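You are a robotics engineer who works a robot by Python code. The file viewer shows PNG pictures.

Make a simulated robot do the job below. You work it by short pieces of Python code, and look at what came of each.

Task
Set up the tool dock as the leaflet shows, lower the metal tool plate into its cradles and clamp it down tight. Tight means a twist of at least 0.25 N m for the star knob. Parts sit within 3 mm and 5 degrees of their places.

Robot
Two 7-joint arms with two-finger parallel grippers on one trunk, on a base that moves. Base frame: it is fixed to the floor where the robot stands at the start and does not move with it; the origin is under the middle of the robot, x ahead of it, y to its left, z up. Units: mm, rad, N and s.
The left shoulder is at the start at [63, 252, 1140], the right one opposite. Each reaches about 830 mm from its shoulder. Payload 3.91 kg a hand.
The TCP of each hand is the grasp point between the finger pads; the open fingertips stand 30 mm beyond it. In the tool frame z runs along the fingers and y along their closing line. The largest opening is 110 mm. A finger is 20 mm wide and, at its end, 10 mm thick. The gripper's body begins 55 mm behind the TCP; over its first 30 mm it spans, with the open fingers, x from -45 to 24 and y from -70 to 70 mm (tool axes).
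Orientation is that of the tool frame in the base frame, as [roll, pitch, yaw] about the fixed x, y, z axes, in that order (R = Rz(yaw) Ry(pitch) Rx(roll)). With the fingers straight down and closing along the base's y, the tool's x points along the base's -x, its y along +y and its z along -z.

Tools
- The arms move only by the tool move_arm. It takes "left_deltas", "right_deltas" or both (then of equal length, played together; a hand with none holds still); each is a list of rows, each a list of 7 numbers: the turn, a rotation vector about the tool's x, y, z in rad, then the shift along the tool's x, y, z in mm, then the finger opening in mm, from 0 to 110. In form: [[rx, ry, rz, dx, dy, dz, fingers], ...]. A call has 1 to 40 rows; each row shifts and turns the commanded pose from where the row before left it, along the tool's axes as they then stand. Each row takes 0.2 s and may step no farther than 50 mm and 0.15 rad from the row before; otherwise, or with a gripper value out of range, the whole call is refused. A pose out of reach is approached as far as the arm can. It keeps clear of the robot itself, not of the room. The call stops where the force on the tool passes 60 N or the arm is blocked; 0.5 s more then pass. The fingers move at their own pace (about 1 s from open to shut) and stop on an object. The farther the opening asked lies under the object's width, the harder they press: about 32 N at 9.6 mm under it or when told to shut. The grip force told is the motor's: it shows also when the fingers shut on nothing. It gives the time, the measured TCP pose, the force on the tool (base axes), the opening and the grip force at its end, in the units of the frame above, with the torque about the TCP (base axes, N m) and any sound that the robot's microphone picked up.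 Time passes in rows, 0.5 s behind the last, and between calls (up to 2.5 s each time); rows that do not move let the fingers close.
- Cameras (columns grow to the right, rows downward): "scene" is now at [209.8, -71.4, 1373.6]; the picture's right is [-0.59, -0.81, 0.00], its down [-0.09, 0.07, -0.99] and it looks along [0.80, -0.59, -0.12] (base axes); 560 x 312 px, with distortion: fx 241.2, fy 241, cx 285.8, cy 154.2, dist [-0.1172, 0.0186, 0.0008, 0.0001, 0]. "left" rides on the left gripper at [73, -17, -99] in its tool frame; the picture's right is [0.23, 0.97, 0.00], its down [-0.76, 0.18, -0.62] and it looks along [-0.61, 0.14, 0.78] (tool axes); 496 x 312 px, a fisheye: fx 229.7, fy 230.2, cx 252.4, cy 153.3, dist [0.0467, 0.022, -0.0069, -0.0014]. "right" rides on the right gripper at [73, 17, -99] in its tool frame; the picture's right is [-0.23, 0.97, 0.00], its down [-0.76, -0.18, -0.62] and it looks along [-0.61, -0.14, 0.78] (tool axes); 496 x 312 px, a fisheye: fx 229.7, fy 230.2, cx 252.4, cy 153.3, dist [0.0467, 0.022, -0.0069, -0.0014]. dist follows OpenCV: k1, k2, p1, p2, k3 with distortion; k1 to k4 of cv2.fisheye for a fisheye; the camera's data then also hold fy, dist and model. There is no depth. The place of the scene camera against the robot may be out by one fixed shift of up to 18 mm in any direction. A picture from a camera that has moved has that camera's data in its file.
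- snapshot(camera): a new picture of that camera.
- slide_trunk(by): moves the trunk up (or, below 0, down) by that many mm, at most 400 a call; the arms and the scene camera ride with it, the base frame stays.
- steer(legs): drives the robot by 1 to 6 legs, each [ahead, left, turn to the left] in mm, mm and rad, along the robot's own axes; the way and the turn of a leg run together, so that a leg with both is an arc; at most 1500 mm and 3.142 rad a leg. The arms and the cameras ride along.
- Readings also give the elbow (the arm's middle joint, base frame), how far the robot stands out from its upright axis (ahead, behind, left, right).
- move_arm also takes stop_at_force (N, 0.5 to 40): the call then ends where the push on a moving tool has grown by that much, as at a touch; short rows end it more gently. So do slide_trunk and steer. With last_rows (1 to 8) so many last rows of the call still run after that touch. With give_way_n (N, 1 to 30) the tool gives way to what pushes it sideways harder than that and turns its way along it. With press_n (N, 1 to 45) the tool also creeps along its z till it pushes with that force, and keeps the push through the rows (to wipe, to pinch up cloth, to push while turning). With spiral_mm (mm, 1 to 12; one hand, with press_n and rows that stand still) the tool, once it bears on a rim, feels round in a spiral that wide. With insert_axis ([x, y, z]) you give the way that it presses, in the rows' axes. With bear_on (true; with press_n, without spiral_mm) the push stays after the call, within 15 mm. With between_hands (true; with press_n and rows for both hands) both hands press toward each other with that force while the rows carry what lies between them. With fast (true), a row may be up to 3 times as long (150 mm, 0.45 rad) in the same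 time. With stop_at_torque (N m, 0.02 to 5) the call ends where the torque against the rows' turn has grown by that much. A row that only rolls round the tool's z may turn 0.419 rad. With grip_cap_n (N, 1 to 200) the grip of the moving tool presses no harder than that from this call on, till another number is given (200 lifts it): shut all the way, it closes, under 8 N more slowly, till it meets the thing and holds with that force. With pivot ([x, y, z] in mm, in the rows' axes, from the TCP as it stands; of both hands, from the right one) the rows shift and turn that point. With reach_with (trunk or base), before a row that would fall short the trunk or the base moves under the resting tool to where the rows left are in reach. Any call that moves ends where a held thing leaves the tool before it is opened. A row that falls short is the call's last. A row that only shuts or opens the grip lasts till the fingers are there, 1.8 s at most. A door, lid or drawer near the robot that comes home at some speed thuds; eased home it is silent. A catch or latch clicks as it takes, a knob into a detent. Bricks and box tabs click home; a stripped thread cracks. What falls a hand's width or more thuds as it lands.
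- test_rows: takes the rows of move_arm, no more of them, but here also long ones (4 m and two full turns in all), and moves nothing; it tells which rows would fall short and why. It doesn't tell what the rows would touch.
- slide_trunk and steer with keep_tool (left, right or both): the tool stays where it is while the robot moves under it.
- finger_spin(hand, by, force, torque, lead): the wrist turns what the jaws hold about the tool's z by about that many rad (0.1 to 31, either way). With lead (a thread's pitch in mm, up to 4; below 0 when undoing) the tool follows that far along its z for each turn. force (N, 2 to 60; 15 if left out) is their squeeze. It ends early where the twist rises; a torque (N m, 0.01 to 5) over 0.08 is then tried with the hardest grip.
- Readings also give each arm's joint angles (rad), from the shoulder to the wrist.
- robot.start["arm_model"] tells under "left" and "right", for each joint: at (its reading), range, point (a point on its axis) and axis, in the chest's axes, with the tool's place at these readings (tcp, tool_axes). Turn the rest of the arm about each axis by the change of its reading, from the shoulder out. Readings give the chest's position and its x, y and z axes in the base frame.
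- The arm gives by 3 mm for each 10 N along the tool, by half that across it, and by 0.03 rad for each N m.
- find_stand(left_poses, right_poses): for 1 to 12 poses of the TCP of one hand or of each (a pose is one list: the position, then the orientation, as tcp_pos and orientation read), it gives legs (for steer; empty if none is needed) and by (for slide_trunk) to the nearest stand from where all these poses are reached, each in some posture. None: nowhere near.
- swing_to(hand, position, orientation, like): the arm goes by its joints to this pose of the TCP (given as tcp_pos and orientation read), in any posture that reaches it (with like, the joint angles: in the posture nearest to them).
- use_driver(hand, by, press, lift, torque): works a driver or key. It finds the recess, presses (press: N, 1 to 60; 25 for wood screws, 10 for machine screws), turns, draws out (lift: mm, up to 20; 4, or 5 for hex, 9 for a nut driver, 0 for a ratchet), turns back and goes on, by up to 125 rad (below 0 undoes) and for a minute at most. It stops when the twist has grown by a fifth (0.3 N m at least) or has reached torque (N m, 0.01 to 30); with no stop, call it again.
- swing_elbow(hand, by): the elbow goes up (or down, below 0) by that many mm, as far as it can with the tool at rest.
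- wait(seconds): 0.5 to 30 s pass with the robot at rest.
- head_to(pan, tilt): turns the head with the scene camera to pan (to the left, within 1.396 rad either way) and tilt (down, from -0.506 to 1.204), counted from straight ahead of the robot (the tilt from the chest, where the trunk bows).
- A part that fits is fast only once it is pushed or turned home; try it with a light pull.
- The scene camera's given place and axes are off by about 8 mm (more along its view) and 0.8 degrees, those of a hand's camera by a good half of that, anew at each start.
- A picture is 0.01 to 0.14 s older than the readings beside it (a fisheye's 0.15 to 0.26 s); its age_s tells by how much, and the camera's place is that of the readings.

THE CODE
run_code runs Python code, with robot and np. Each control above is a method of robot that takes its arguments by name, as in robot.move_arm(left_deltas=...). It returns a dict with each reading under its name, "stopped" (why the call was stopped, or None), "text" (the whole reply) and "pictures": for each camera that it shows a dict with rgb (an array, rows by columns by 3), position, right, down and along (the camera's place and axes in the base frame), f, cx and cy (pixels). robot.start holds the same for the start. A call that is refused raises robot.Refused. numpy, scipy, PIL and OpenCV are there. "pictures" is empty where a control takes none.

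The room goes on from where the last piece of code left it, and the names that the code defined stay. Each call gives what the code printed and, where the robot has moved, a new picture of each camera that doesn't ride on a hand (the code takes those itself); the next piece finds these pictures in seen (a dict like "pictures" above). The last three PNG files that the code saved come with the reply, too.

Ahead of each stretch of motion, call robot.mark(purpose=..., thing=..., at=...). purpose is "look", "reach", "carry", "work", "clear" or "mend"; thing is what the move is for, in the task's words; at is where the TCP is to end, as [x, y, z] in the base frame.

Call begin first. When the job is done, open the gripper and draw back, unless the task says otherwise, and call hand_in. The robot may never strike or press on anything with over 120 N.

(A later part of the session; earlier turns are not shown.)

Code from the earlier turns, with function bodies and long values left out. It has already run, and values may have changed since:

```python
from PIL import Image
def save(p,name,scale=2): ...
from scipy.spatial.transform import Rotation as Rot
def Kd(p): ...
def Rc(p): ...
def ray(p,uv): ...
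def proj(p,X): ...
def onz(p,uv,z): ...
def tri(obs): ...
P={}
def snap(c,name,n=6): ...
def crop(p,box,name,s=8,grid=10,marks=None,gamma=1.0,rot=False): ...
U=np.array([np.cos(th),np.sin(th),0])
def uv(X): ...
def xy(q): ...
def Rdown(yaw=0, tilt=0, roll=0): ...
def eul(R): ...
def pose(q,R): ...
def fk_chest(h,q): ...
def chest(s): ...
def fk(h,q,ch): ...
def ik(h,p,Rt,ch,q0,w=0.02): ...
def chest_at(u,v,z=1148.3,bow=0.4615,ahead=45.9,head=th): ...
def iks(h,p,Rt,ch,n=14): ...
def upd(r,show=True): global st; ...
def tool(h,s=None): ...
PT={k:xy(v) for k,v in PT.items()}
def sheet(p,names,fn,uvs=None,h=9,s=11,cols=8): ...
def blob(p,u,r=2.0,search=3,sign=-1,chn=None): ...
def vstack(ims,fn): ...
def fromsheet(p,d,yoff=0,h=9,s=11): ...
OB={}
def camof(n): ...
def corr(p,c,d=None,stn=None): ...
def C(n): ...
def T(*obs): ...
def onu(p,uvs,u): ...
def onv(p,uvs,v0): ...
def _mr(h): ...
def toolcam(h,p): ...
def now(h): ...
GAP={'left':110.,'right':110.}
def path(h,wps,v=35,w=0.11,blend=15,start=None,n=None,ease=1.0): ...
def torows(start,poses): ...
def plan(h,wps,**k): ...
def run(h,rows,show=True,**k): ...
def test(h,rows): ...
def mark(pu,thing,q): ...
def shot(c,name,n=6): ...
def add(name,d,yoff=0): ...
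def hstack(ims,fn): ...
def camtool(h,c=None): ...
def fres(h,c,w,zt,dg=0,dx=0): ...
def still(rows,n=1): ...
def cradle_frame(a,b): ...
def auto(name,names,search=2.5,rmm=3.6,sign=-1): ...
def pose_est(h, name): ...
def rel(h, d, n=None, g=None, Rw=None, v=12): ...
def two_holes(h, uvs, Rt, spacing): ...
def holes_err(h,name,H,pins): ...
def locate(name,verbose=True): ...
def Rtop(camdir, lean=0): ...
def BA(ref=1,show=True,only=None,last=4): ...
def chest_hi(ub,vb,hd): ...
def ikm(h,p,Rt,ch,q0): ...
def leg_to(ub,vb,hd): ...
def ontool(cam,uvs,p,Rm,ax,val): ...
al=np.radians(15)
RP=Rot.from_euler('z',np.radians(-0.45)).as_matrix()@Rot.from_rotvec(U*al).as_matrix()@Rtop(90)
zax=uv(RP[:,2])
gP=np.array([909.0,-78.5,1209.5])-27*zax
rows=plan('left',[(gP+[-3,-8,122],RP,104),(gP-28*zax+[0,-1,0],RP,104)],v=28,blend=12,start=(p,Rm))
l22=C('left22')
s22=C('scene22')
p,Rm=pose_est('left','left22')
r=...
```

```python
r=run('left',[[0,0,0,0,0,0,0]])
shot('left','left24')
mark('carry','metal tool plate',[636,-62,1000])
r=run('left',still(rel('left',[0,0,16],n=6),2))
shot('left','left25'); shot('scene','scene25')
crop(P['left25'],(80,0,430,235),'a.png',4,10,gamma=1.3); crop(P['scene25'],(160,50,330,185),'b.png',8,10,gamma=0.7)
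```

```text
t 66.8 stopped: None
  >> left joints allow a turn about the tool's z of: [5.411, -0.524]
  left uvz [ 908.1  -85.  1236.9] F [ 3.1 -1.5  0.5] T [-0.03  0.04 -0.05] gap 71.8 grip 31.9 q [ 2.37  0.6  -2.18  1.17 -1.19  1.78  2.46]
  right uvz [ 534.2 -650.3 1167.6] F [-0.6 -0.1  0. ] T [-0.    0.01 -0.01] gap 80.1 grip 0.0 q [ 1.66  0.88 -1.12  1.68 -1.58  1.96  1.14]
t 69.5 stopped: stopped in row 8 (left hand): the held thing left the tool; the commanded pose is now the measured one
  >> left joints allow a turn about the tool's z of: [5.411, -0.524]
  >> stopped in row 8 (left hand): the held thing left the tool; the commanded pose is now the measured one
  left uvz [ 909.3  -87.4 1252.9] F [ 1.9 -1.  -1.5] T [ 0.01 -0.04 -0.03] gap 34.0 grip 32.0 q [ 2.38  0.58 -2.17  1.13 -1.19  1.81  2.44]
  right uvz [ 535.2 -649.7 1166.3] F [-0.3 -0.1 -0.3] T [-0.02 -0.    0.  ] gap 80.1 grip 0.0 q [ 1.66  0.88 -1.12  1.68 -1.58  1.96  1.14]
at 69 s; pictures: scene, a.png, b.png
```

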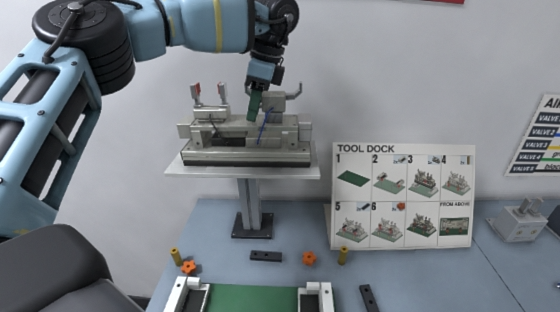

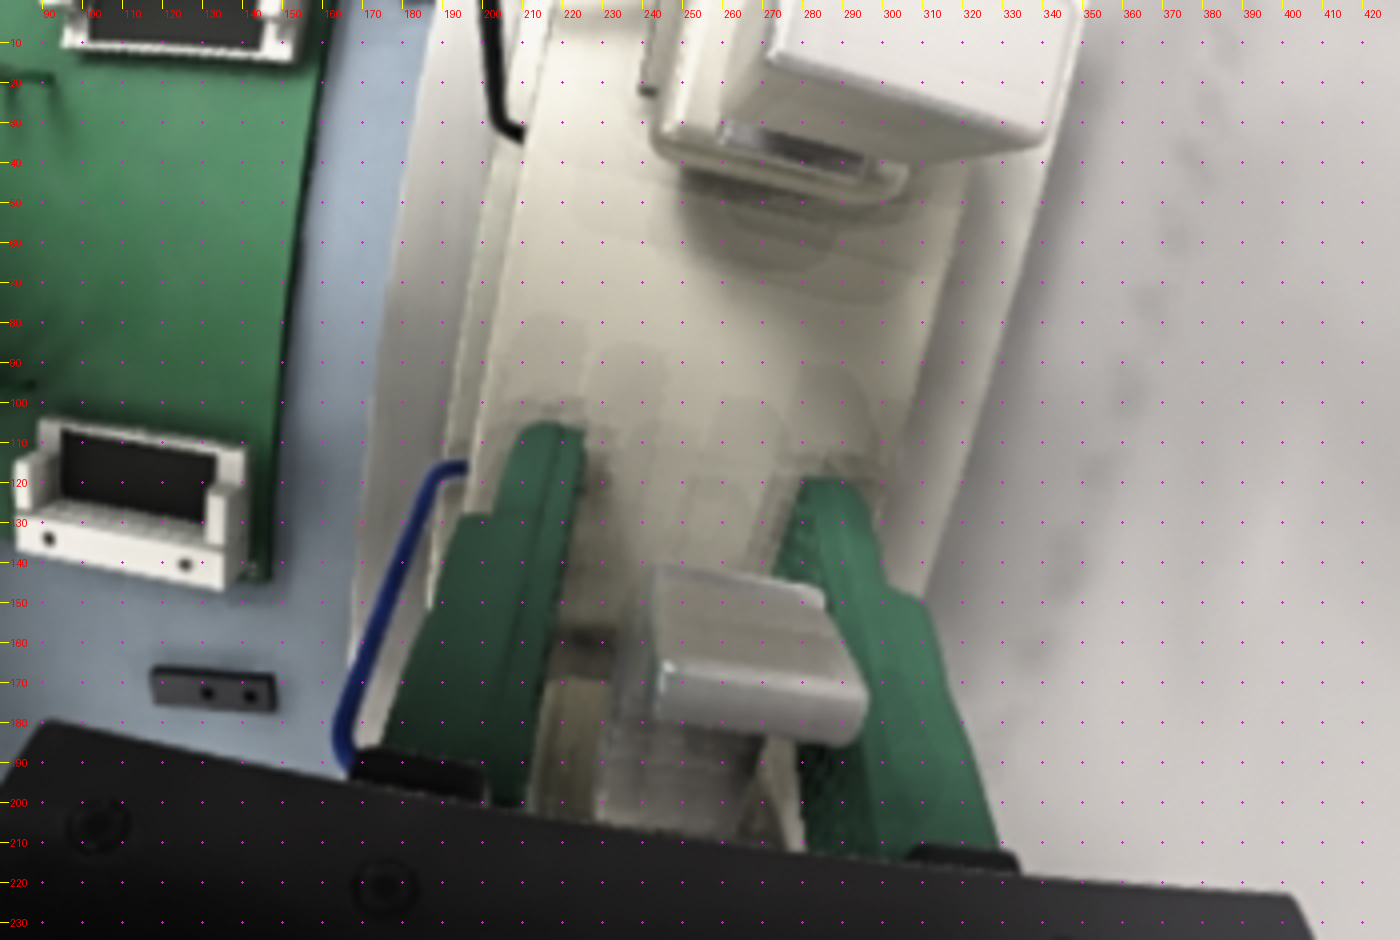

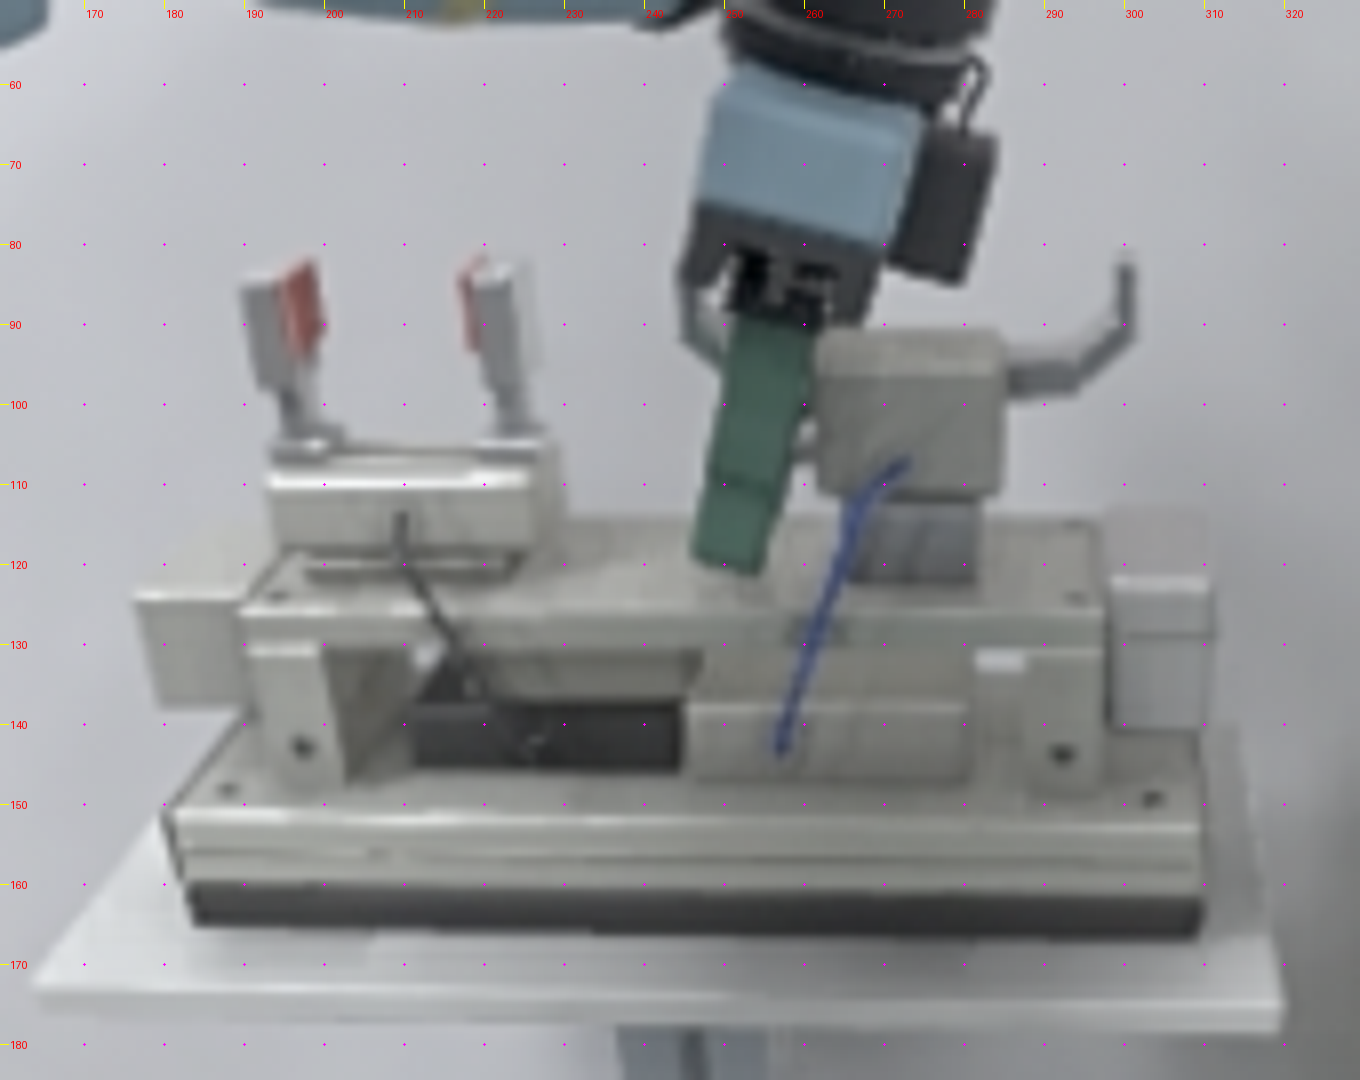

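```python
crop(P['left24'],(130,60,370,235),'a.png',6,10,gamma=1.0)
mark('mend','metal tool plate',[909,-87,1262])
for i in range(3):
    r=run('left',still(rel('left',[0,0,4],n=1),2))
    if r['stopped']: break
shot('left','left26'); shot('scene','scene26')
crop(P['scene26'],(160,50,330,185),'b.png',8,10,gamma=0.7)
```

```text
t 70.2 stopped: None
  >> left joints allow a turn about the tool's z of: [5.411, -0.524]
  left uvz [ 909.3  -87.3 1253. ] F [  3.4  -1.3 -12. ] T [ 0.13 -0.05  0.03] gap 34.0 grip 32.4 q [ 2.38  0.58 -2.17  1.13 -1.19  1.81  2.44]
  right uvz [ 535.7 -650.  1166.7] F [ 0.3 -0.2 -0.7] T [-0.05  0.04 -0.01] gap 80.1 grip 0.0 q [ 1.66  0.88 -1.12  1.68 -1.58  1.96  1.14]
t 70.9 stopped: None
  >> left joints allow a turn about the tool's z of: [5.411, -0.524]
  left uvz [ 909.3  -87.1 1253.2] F [  1.8  -3.8 -19.6] T [ 0.4  -0.02  0.02] gap 34.0 grip 31.9 q [ 2.38  0.57 -2.18  1.13 -1.19  1.82  2.44]
  right uvz [ 536.9 -651.1 1168.5] F [-0.3 -0.2  0.6] T [ 0.01 -0.01  0.04] gap 80.1 grip 0.1 q [ 1.66  0.88 -1.12  1.68 -1.58  1.96  1.14]
t 71.6 stopped: None
  >> left joints allow a turn about the tool's z of: [5.411, -0.698]
  left uvz [ 909.4  -85.2 1257.4] F [ -0.8  -0.4 -26. ] T [ 0.45 -0.02  0.02] gap 33.9 grip 32.8 q [ 2.39  0.57 -2.17  1.13 -1.19  1.82  2.44]
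  right uvz [ 536.5 -649.5 1168.3] F [-0.6 -0.2 -0.2] T [-0.05  0.   -0.04] gap 80.1 grip 0.0 q [ 1.66  0.88 -1.12  1.68 -1.58  1.96  1.14]
at 72 s; pictures: scene, a.png, b.png
```

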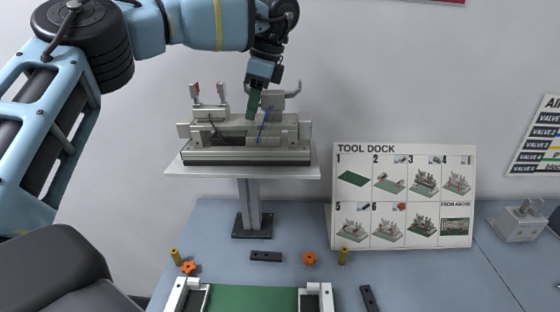

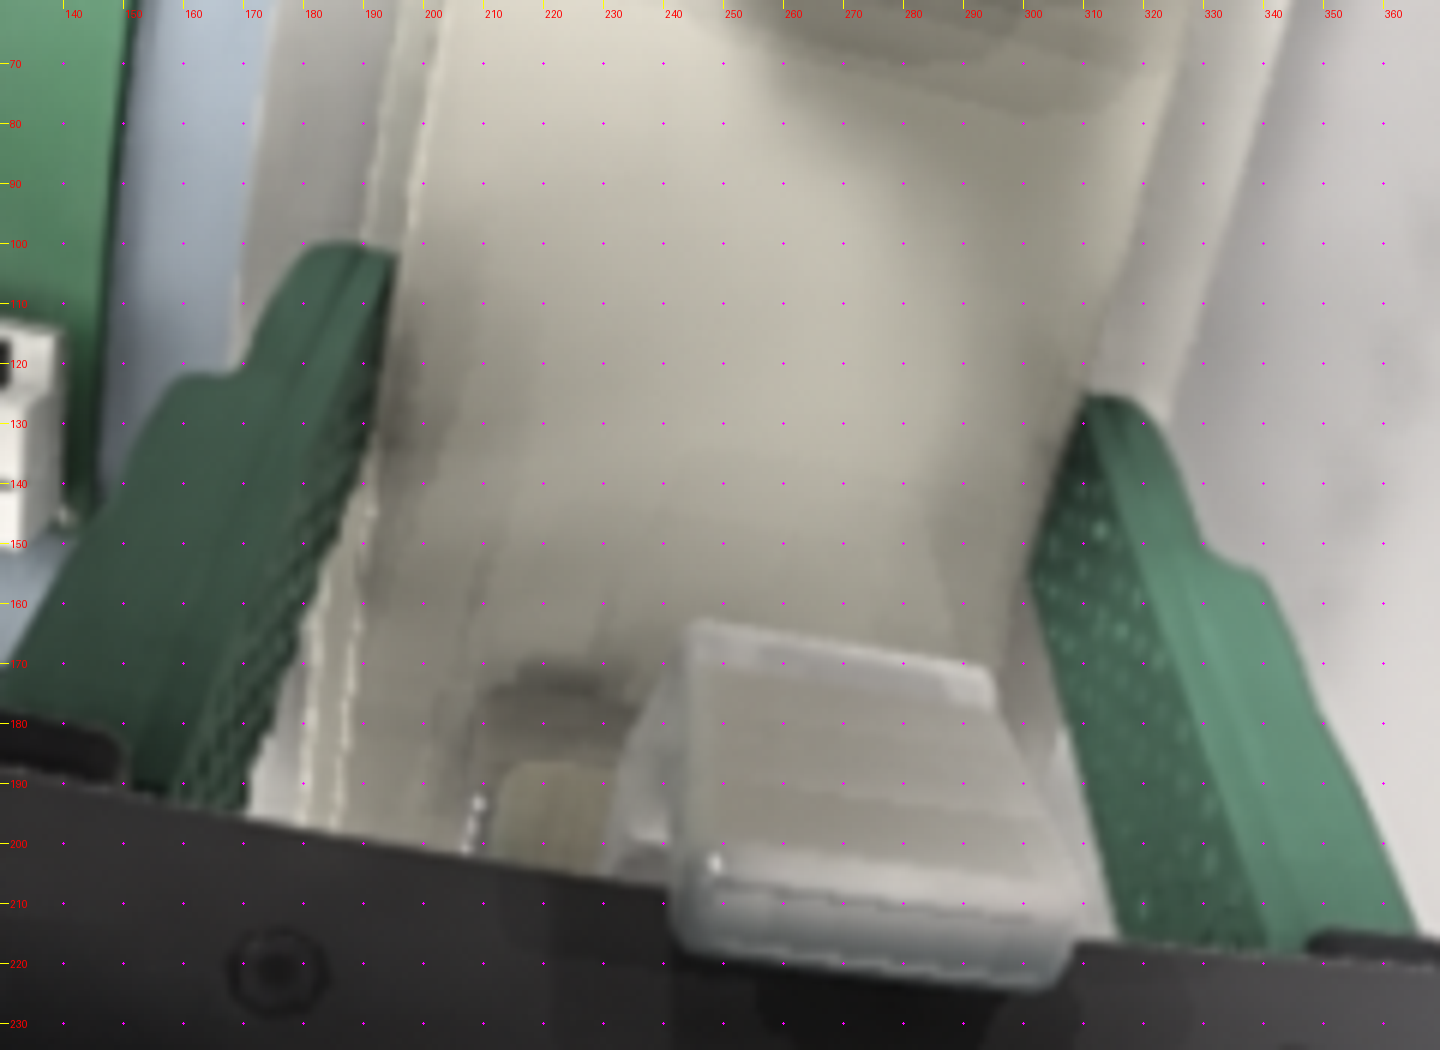

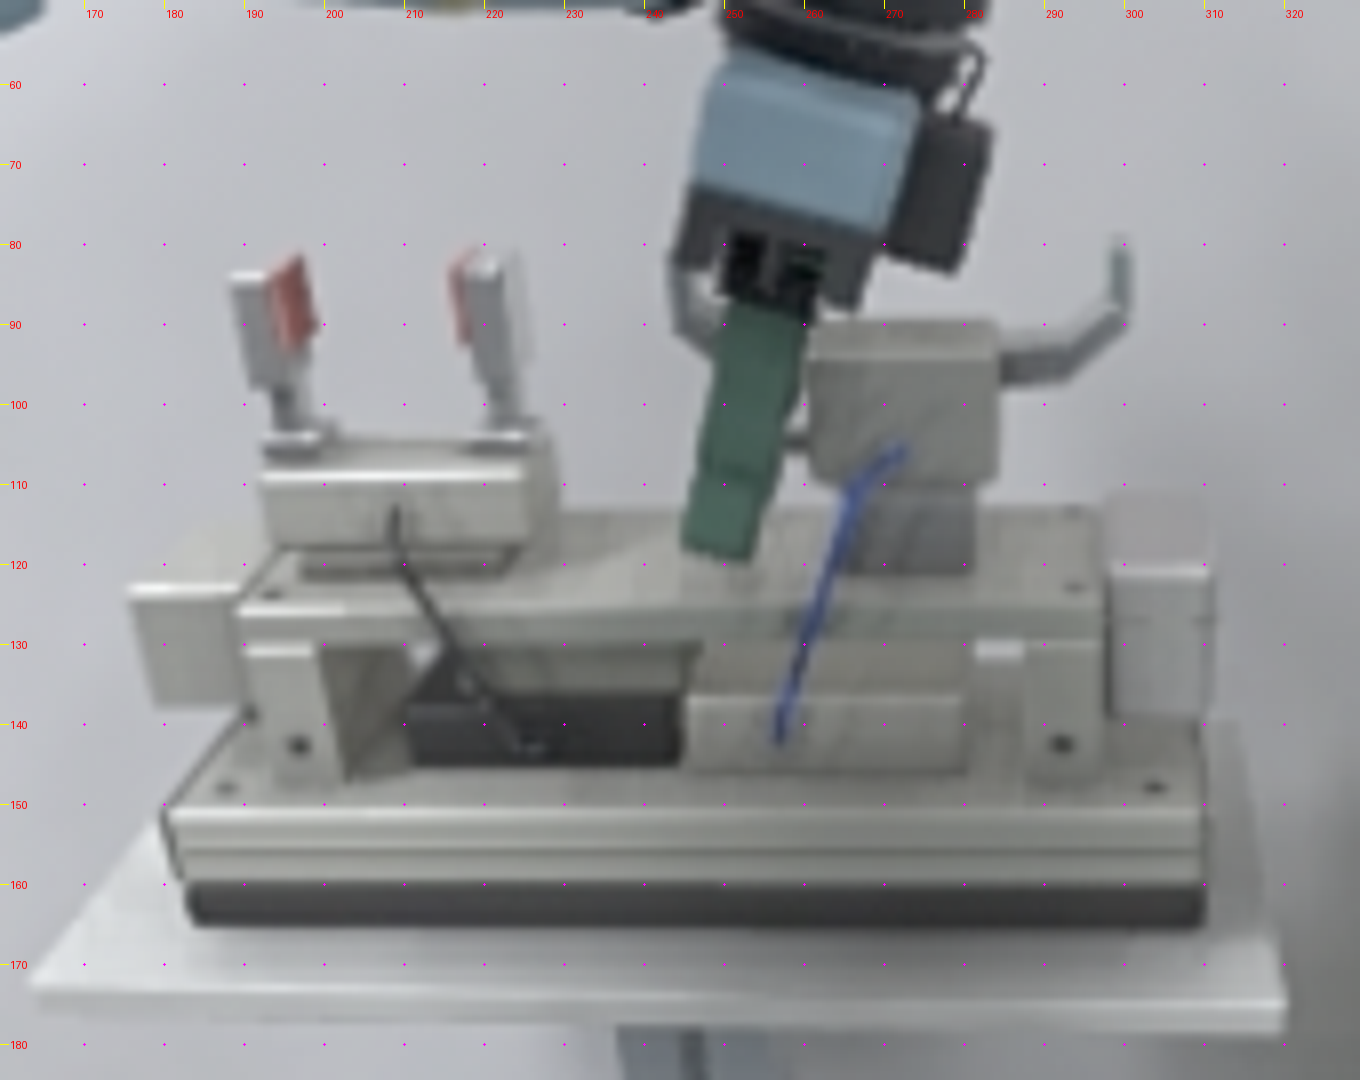

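```python
r=run('left',still(rel('left',[0,0,-12.5],n=3),1))
shot('scene','scene27'); shot('left','left27')
RV=Rot.from_euler('z',np.radians(-0.45)).as_matrix()@Rtop(90)
gH=np.array([909.2,-71.5,1265])
mark('mend','metal tool plate',gH)
GAP['left']=50
rows=[[0,0,0,0,0,0,50]]+plan('left',[(gH+[0,-8,2],None,50),(gH,RV,50)],v=10,w=0.09,blend=4)
r=run('left',still(rows))
shot('left','left28'); shot('scene','scene28')
crop(P['left28'],(130,0,390,235),'a.png',5,10,gamma=1.3); crop(P['scene28'],(160,40,330,185),'b.png',8,10,gamma=0.7)
```

```text
t 72.6 stopped: None
  >> left joints allow a turn about the tool's z of: [5.411, -0.524]
  left uvz [ 908.5  -87.  1262.9] F [ 7.2  4.7 13.8] T [-0.21  0.48 -0.07] gap 18.0 grip 32.2 q [ 2.38  0.57 -2.16  1.1  -1.18  1.82  2.42]
  right uvz [ 535.3 -649.5 1166.6] F [ 0.  -0.1  0.6] T [-0.01 -0.    0.  ] gap 80.1 grip 0.1 q [ 1.65  0.88 -1.12  1.68 -1.59  1.96  1.13]
t 75.8 stopped: None
  >> left joints allow a turn about the tool's z of: [5.411, -0.524]
  left uvz [ 907.2  -70.7 1256.7] F [-0.3 -0.8 -0.4] T [0.04 0.02 0.03] gap 49.6 grip 0.1 q [ 2.4   0.75 -2.09  1.23 -1.13  1.7   2.44]
  right uvz [ 534.6 -649.9 1165.9] F [0.4 0.2 1. ] T [0.02 0.   0.01] gap 80.1 grip 0.0 q [ 1.66  0.88 -1.12  1.68 -1.58  1.96  1.14]
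at 76 s; pictures: scene, a.png, b.png
```

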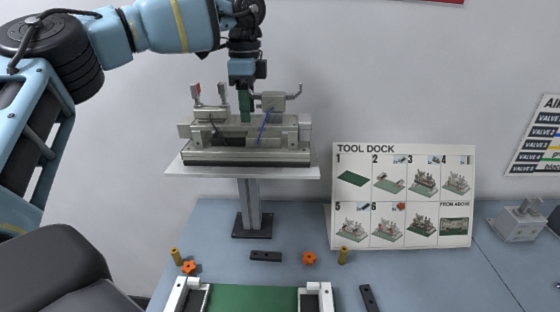

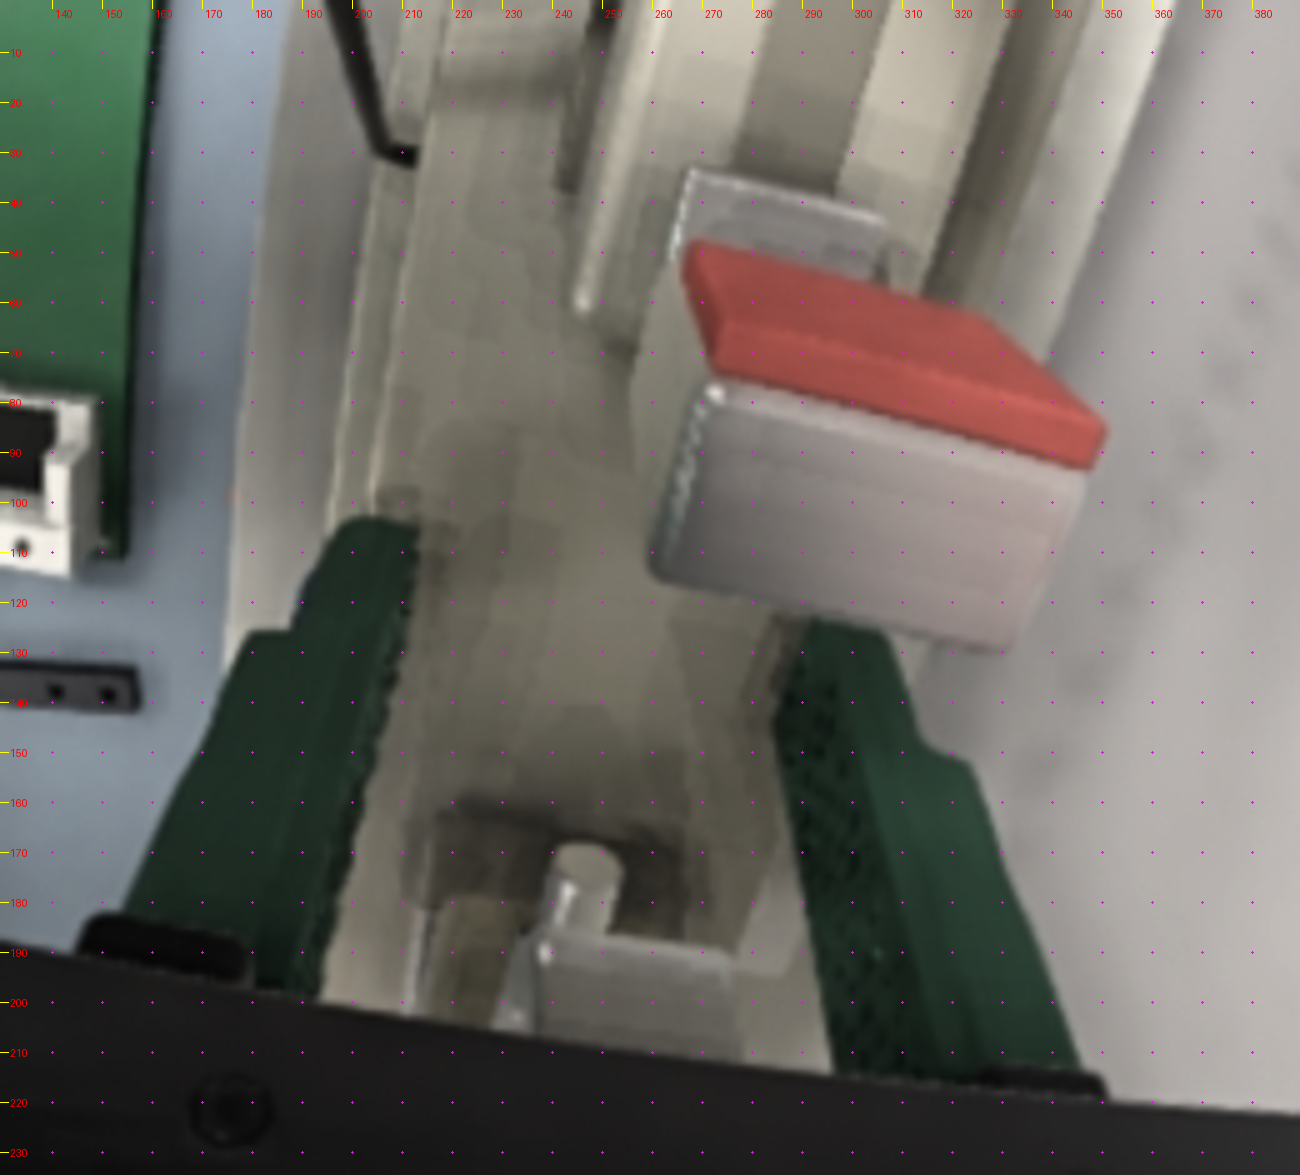

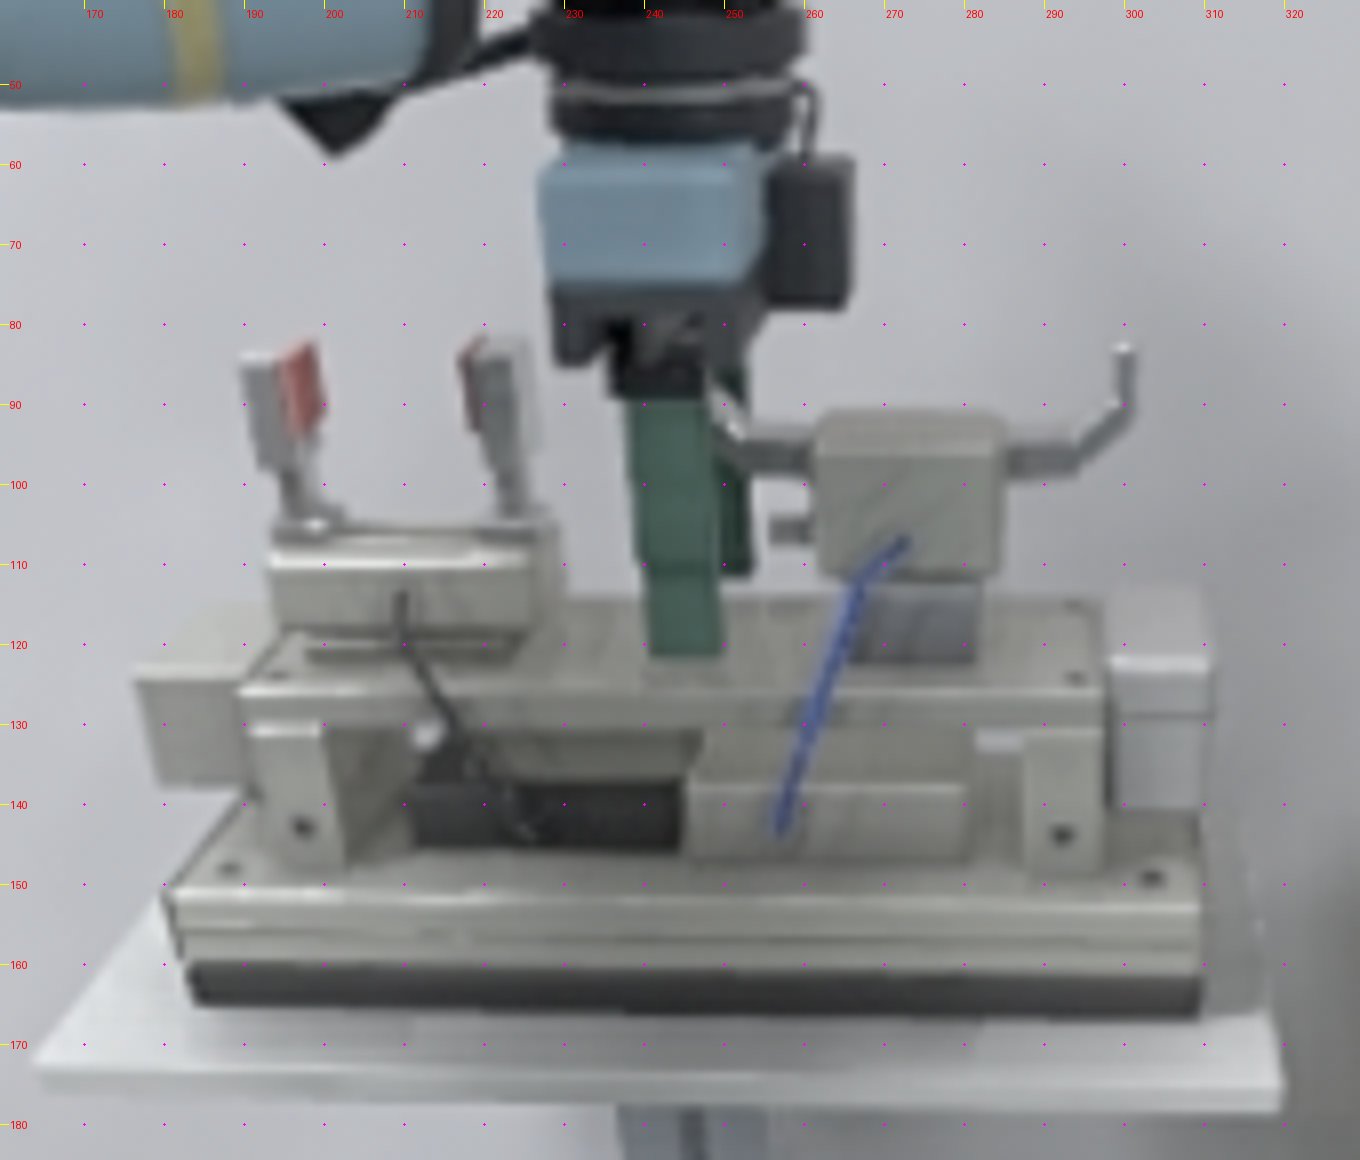

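```python
r=run('left',rel('left',[1.8,-0.8,6],n=2,g=30)+[[0,0,0,0,0,0,0]])
shot('left','left29')
r=run('left',still(rel('left',[0,0,18],n=6),2))
shot('left','left30'); shot('scene','scene30')
r=upd(robot.wait(seconds=1.5))
shot('left','left31'); shot('scene','scene31')
for i,n in enumerate(['left29','left30','left31']): crop(P[n],(200,20,370,220),f't{i}.png',3,10)
hstack([Image.open(f't{i}.png') for i in range(3)],'a.png'); crop(P['scene31'],(160,40,330,185),'b.png',8,10,gamma=0.7)
import os
for i in range(3): os.remove(f't{i}.png')
```

```text
t 77.0 stopped: None
  >> left joints allow a turn about the tool's z of: [5.411, -0.698]
  left uvz [ 909.   -71.7 1261.4] F [-0.4  0.  -0.4] T [0.   0.05 0.01] gap 17.9 grip 32.2 q [ 2.4   0.74 -2.09  1.2  -1.12  1.71  2.43]
  right uvz [ 534.4 -649.8 1166.1] F [ 0.1 -0.6 -0.6] T [0.01 0.02 0.01] gap 80.1 grip 0.1 q [ 1.66  0.88 -1.12  1.68 -1.58  1.96  1.14]
t 78.8 stopped: None
  >> left joints allow a turn about the tool's z of: [5.411, -0.698]
  left uvz [ 910.6  -73.5 1270.9] F [ -2.7  -5.5 -19.6] T [ 0.64 -0.22  0.07] gap 17.4 grip 32.3 q [ 2.41  0.71 -2.09  1.17 -1.13  1.74  2.42]
  right uvz [ 534.8 -651.3 1168.4] F [ 0.3  0.6 -1.1] T [-0.04  0.02 -0.02] gap 80.1 grip 0.1 q [ 1.66  0.88 -1.12  1.68 -1.58  1.96  1.14]
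t 80.3 stopped: None
  left uvz [ 910.9  -74.7 1273.2] F [ -3.3  -6.7 -15.3] T [ 0.49 -0.15  0.06] gap 17.7 grip 31.5 q [ 2.41  0.71 -2.09  1.17 -1.12  1.74  2.42]
  right uvz [ 535.9 -650.5 1167.9] F [-0.3 -0.2  0.5] T [-0.02  0.01 -0.05] gap 80.1 grip 0.0 q [ 1.66  0.88 -1.12  1.68 -1.58  1.96  1.14]
at 80 s; pictures: scene, a.png, b.png
```

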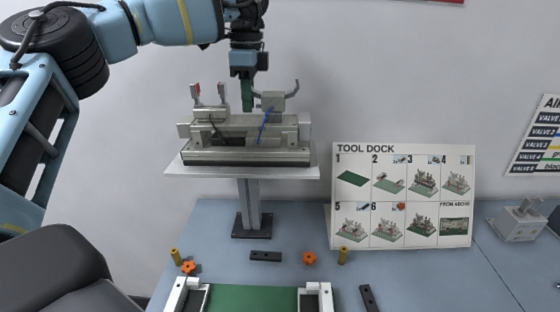

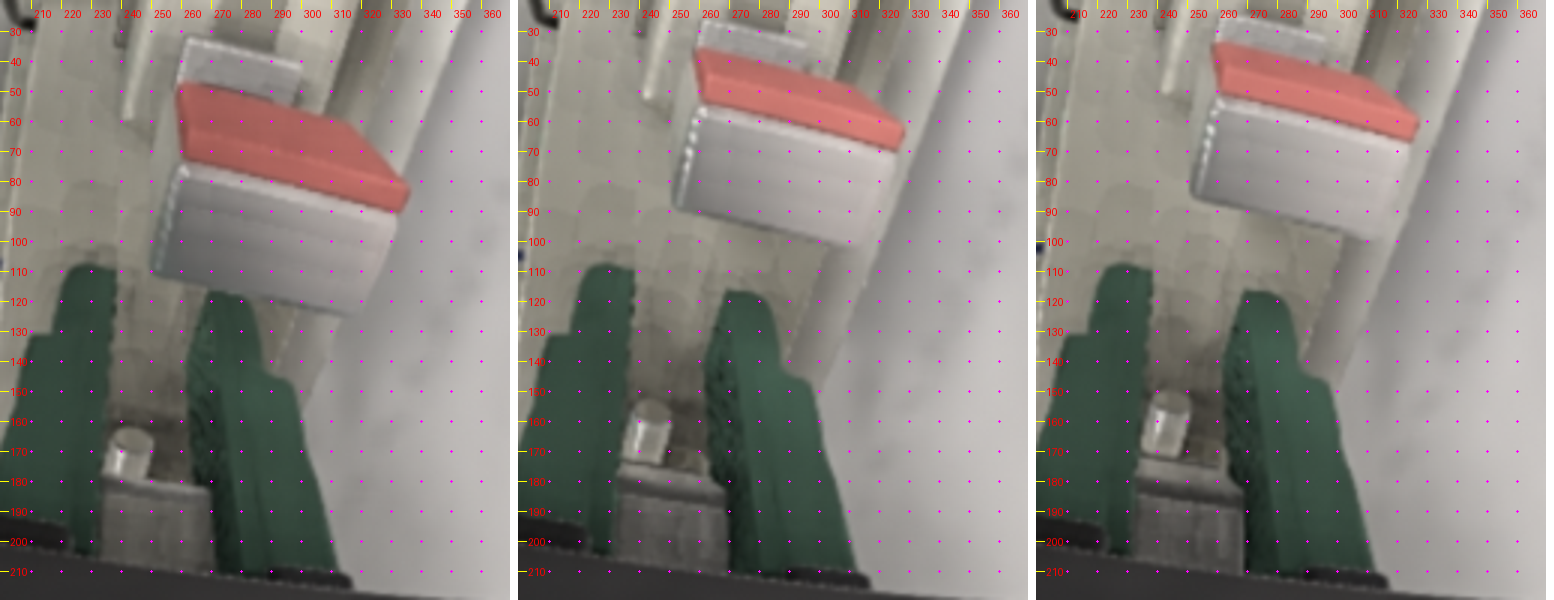

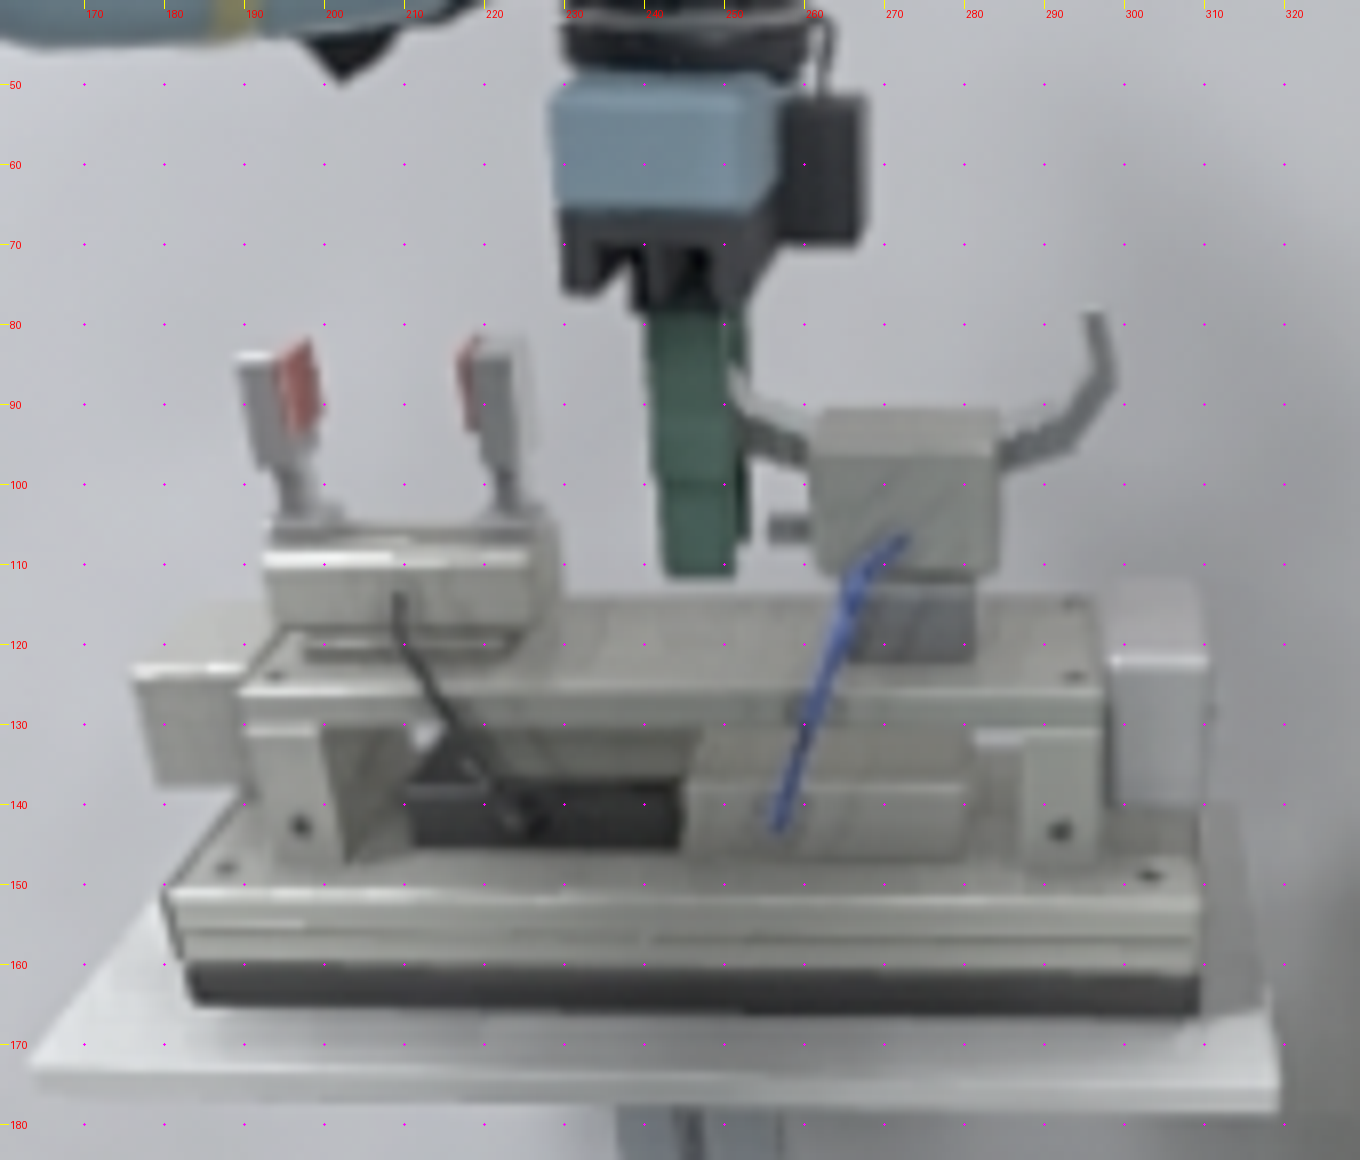

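```python
r=run('left',still(rel('left',[0,0,-18],n=6),3))
shot('scene','scene32')
r=run('left',[[0,0,0,0,0,0,60]])
shot('scene','scene33'); shot('left','left33')
ims=[]
for n in ['scene28','scene32','scene33']:
    crop(P[n],(225,70,315,125),'t.png',6,10,gamma=0.8); ims.append(Image.open('t.png').copy())
os.remove('t.png'); hstack(ims,'a.png')
```

```text
t 82.2 stopped: None
  >> left joints allow a turn about the tool's z of: [5.411, -0.698]
  left uvz [ 910.8  -72.5 1267.7] F [ 0.9  1.6 11.3] T [-0.35  0.06  0.07] gap 17.7 grip 32.3 q [ 2.4   0.74 -2.08  1.18 -1.12  1.72  2.42]
  right uvz [ 533.8 -650.  1166.4] F [ 0.5 -0.5  0.6] T [-0.01  0.01  0.02] gap 80.1 grip 0.1 q [ 1.66  0.88 -1.12  1.68 -1.58  1.96  1.14]
t 83.8 stopped: None
  >> left joints allow a turn about the tool's z of: [5.411, -0.524]
  left uvz [ 911.   -72.4 1267.8] F [ 0.3  0.5 -0.9] T [ 0.02 -0.04  0.01] gap 59.5 grip 0.0 q [ 2.4   0.74 -2.08  1.19 -1.12  1.71  2.42]
  right uvz [ 534.4 -649.6 1167.4] F [0.4 0.4 0.2] T [-0.04 -0.03 -0.02] gap 80.1 grip 0.0 q [ 1.66  0.88 -1.12  1.68 -1.58  1.96  1.14]
at 84 s; pictures: scene, a.png
```

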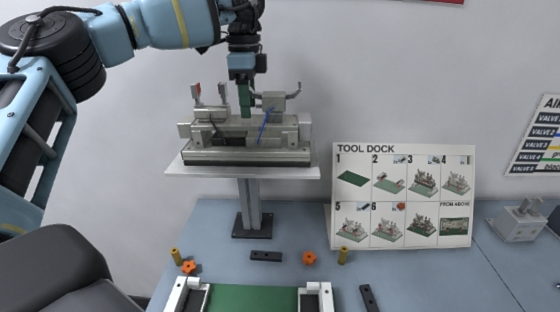

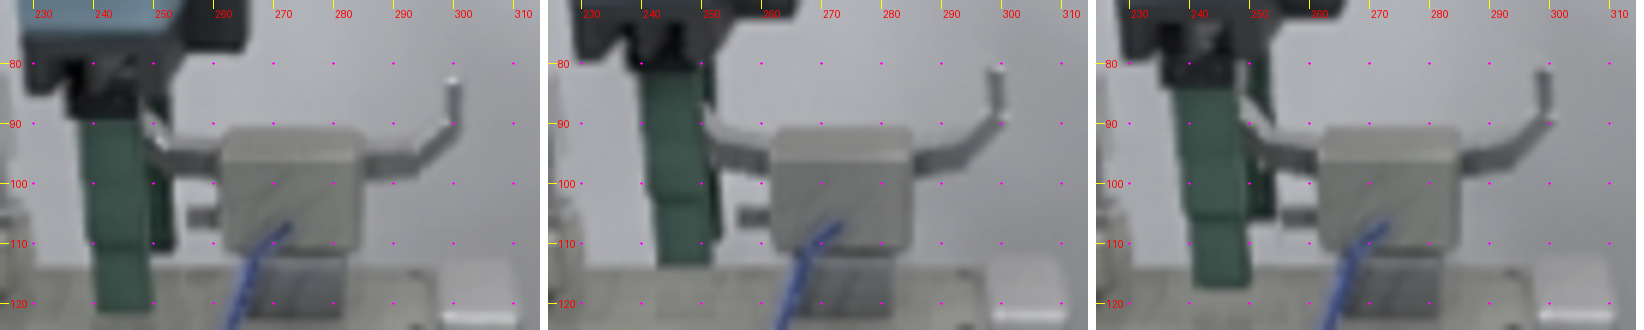

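```python
r=run('left',[[0,0,0,0,0,0,0]]+still(rel('left',[0,0,-10],n=4,g=0),2)+[[0,0,0,0,0,0,60]])
shot('scene','scene34',12); shot('left','left34')
auto('scene34',['slL','slR','knR','knL2','bLm','bLe','bRm','bRe','dRf','dLf'],1.5); locate('scene34')
crop(P['scene34'],(168,75,228,170),'t1.png',12,10,gamma=1.0); crop(P['scene34'],(268,75,328,170),'t2.png',12,10,gamma=1.0)
hstack([Image.open('t1.png'),Image.open('t2.png')],'a.png')
crop(P['scene5'],(145,55,205,125),'t1.png',12,10,gamma=1.0); crop(P['scene5'],(265,50,325,120),'t2.png',12,10,gamma=1.0)
hstack([Image.open('t1.png'),Image.open('t2.png')],'b.png'); os.remove('t1.png'); os.remove('t2.png')
save(P['left34'],'c.png',3)
```

```text
t 86.7 stopped: None
  >> left joints allow a turn about the tool's z of: [5.411, -0.524]
  left uvz [ 909.7  -72.4 1252.2] F [ 1.3 -0.4  0.2] T [-0.01  0.04  0.01] gap 60.1 grip 0.1 q [ 2.39  0.75 -2.08  1.23 -1.14  1.69  2.44]
  right uvz [ 534.6 -649.8 1167.8] F [-0.9  0.3 -0.5] T [-0.    0.03  0.01] gap 80.1 grip 0.1 q [ 1.66  0.88 -1.12  1.68 -1.58  1.96  1.14]
scene34 shift [-0.43  0.63  0.06] [0.04 0.01 0.02] res [ 0.1 -0.2  0.  -0.   0.1 -0.1 -0.  -0.  -0.2  0.  -0.2  0.1  0.   0.   0.  -0.1  0.   0.1  0.   0.1]
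at 87 s; pictures: scene, a.png, b.png, c.png
```

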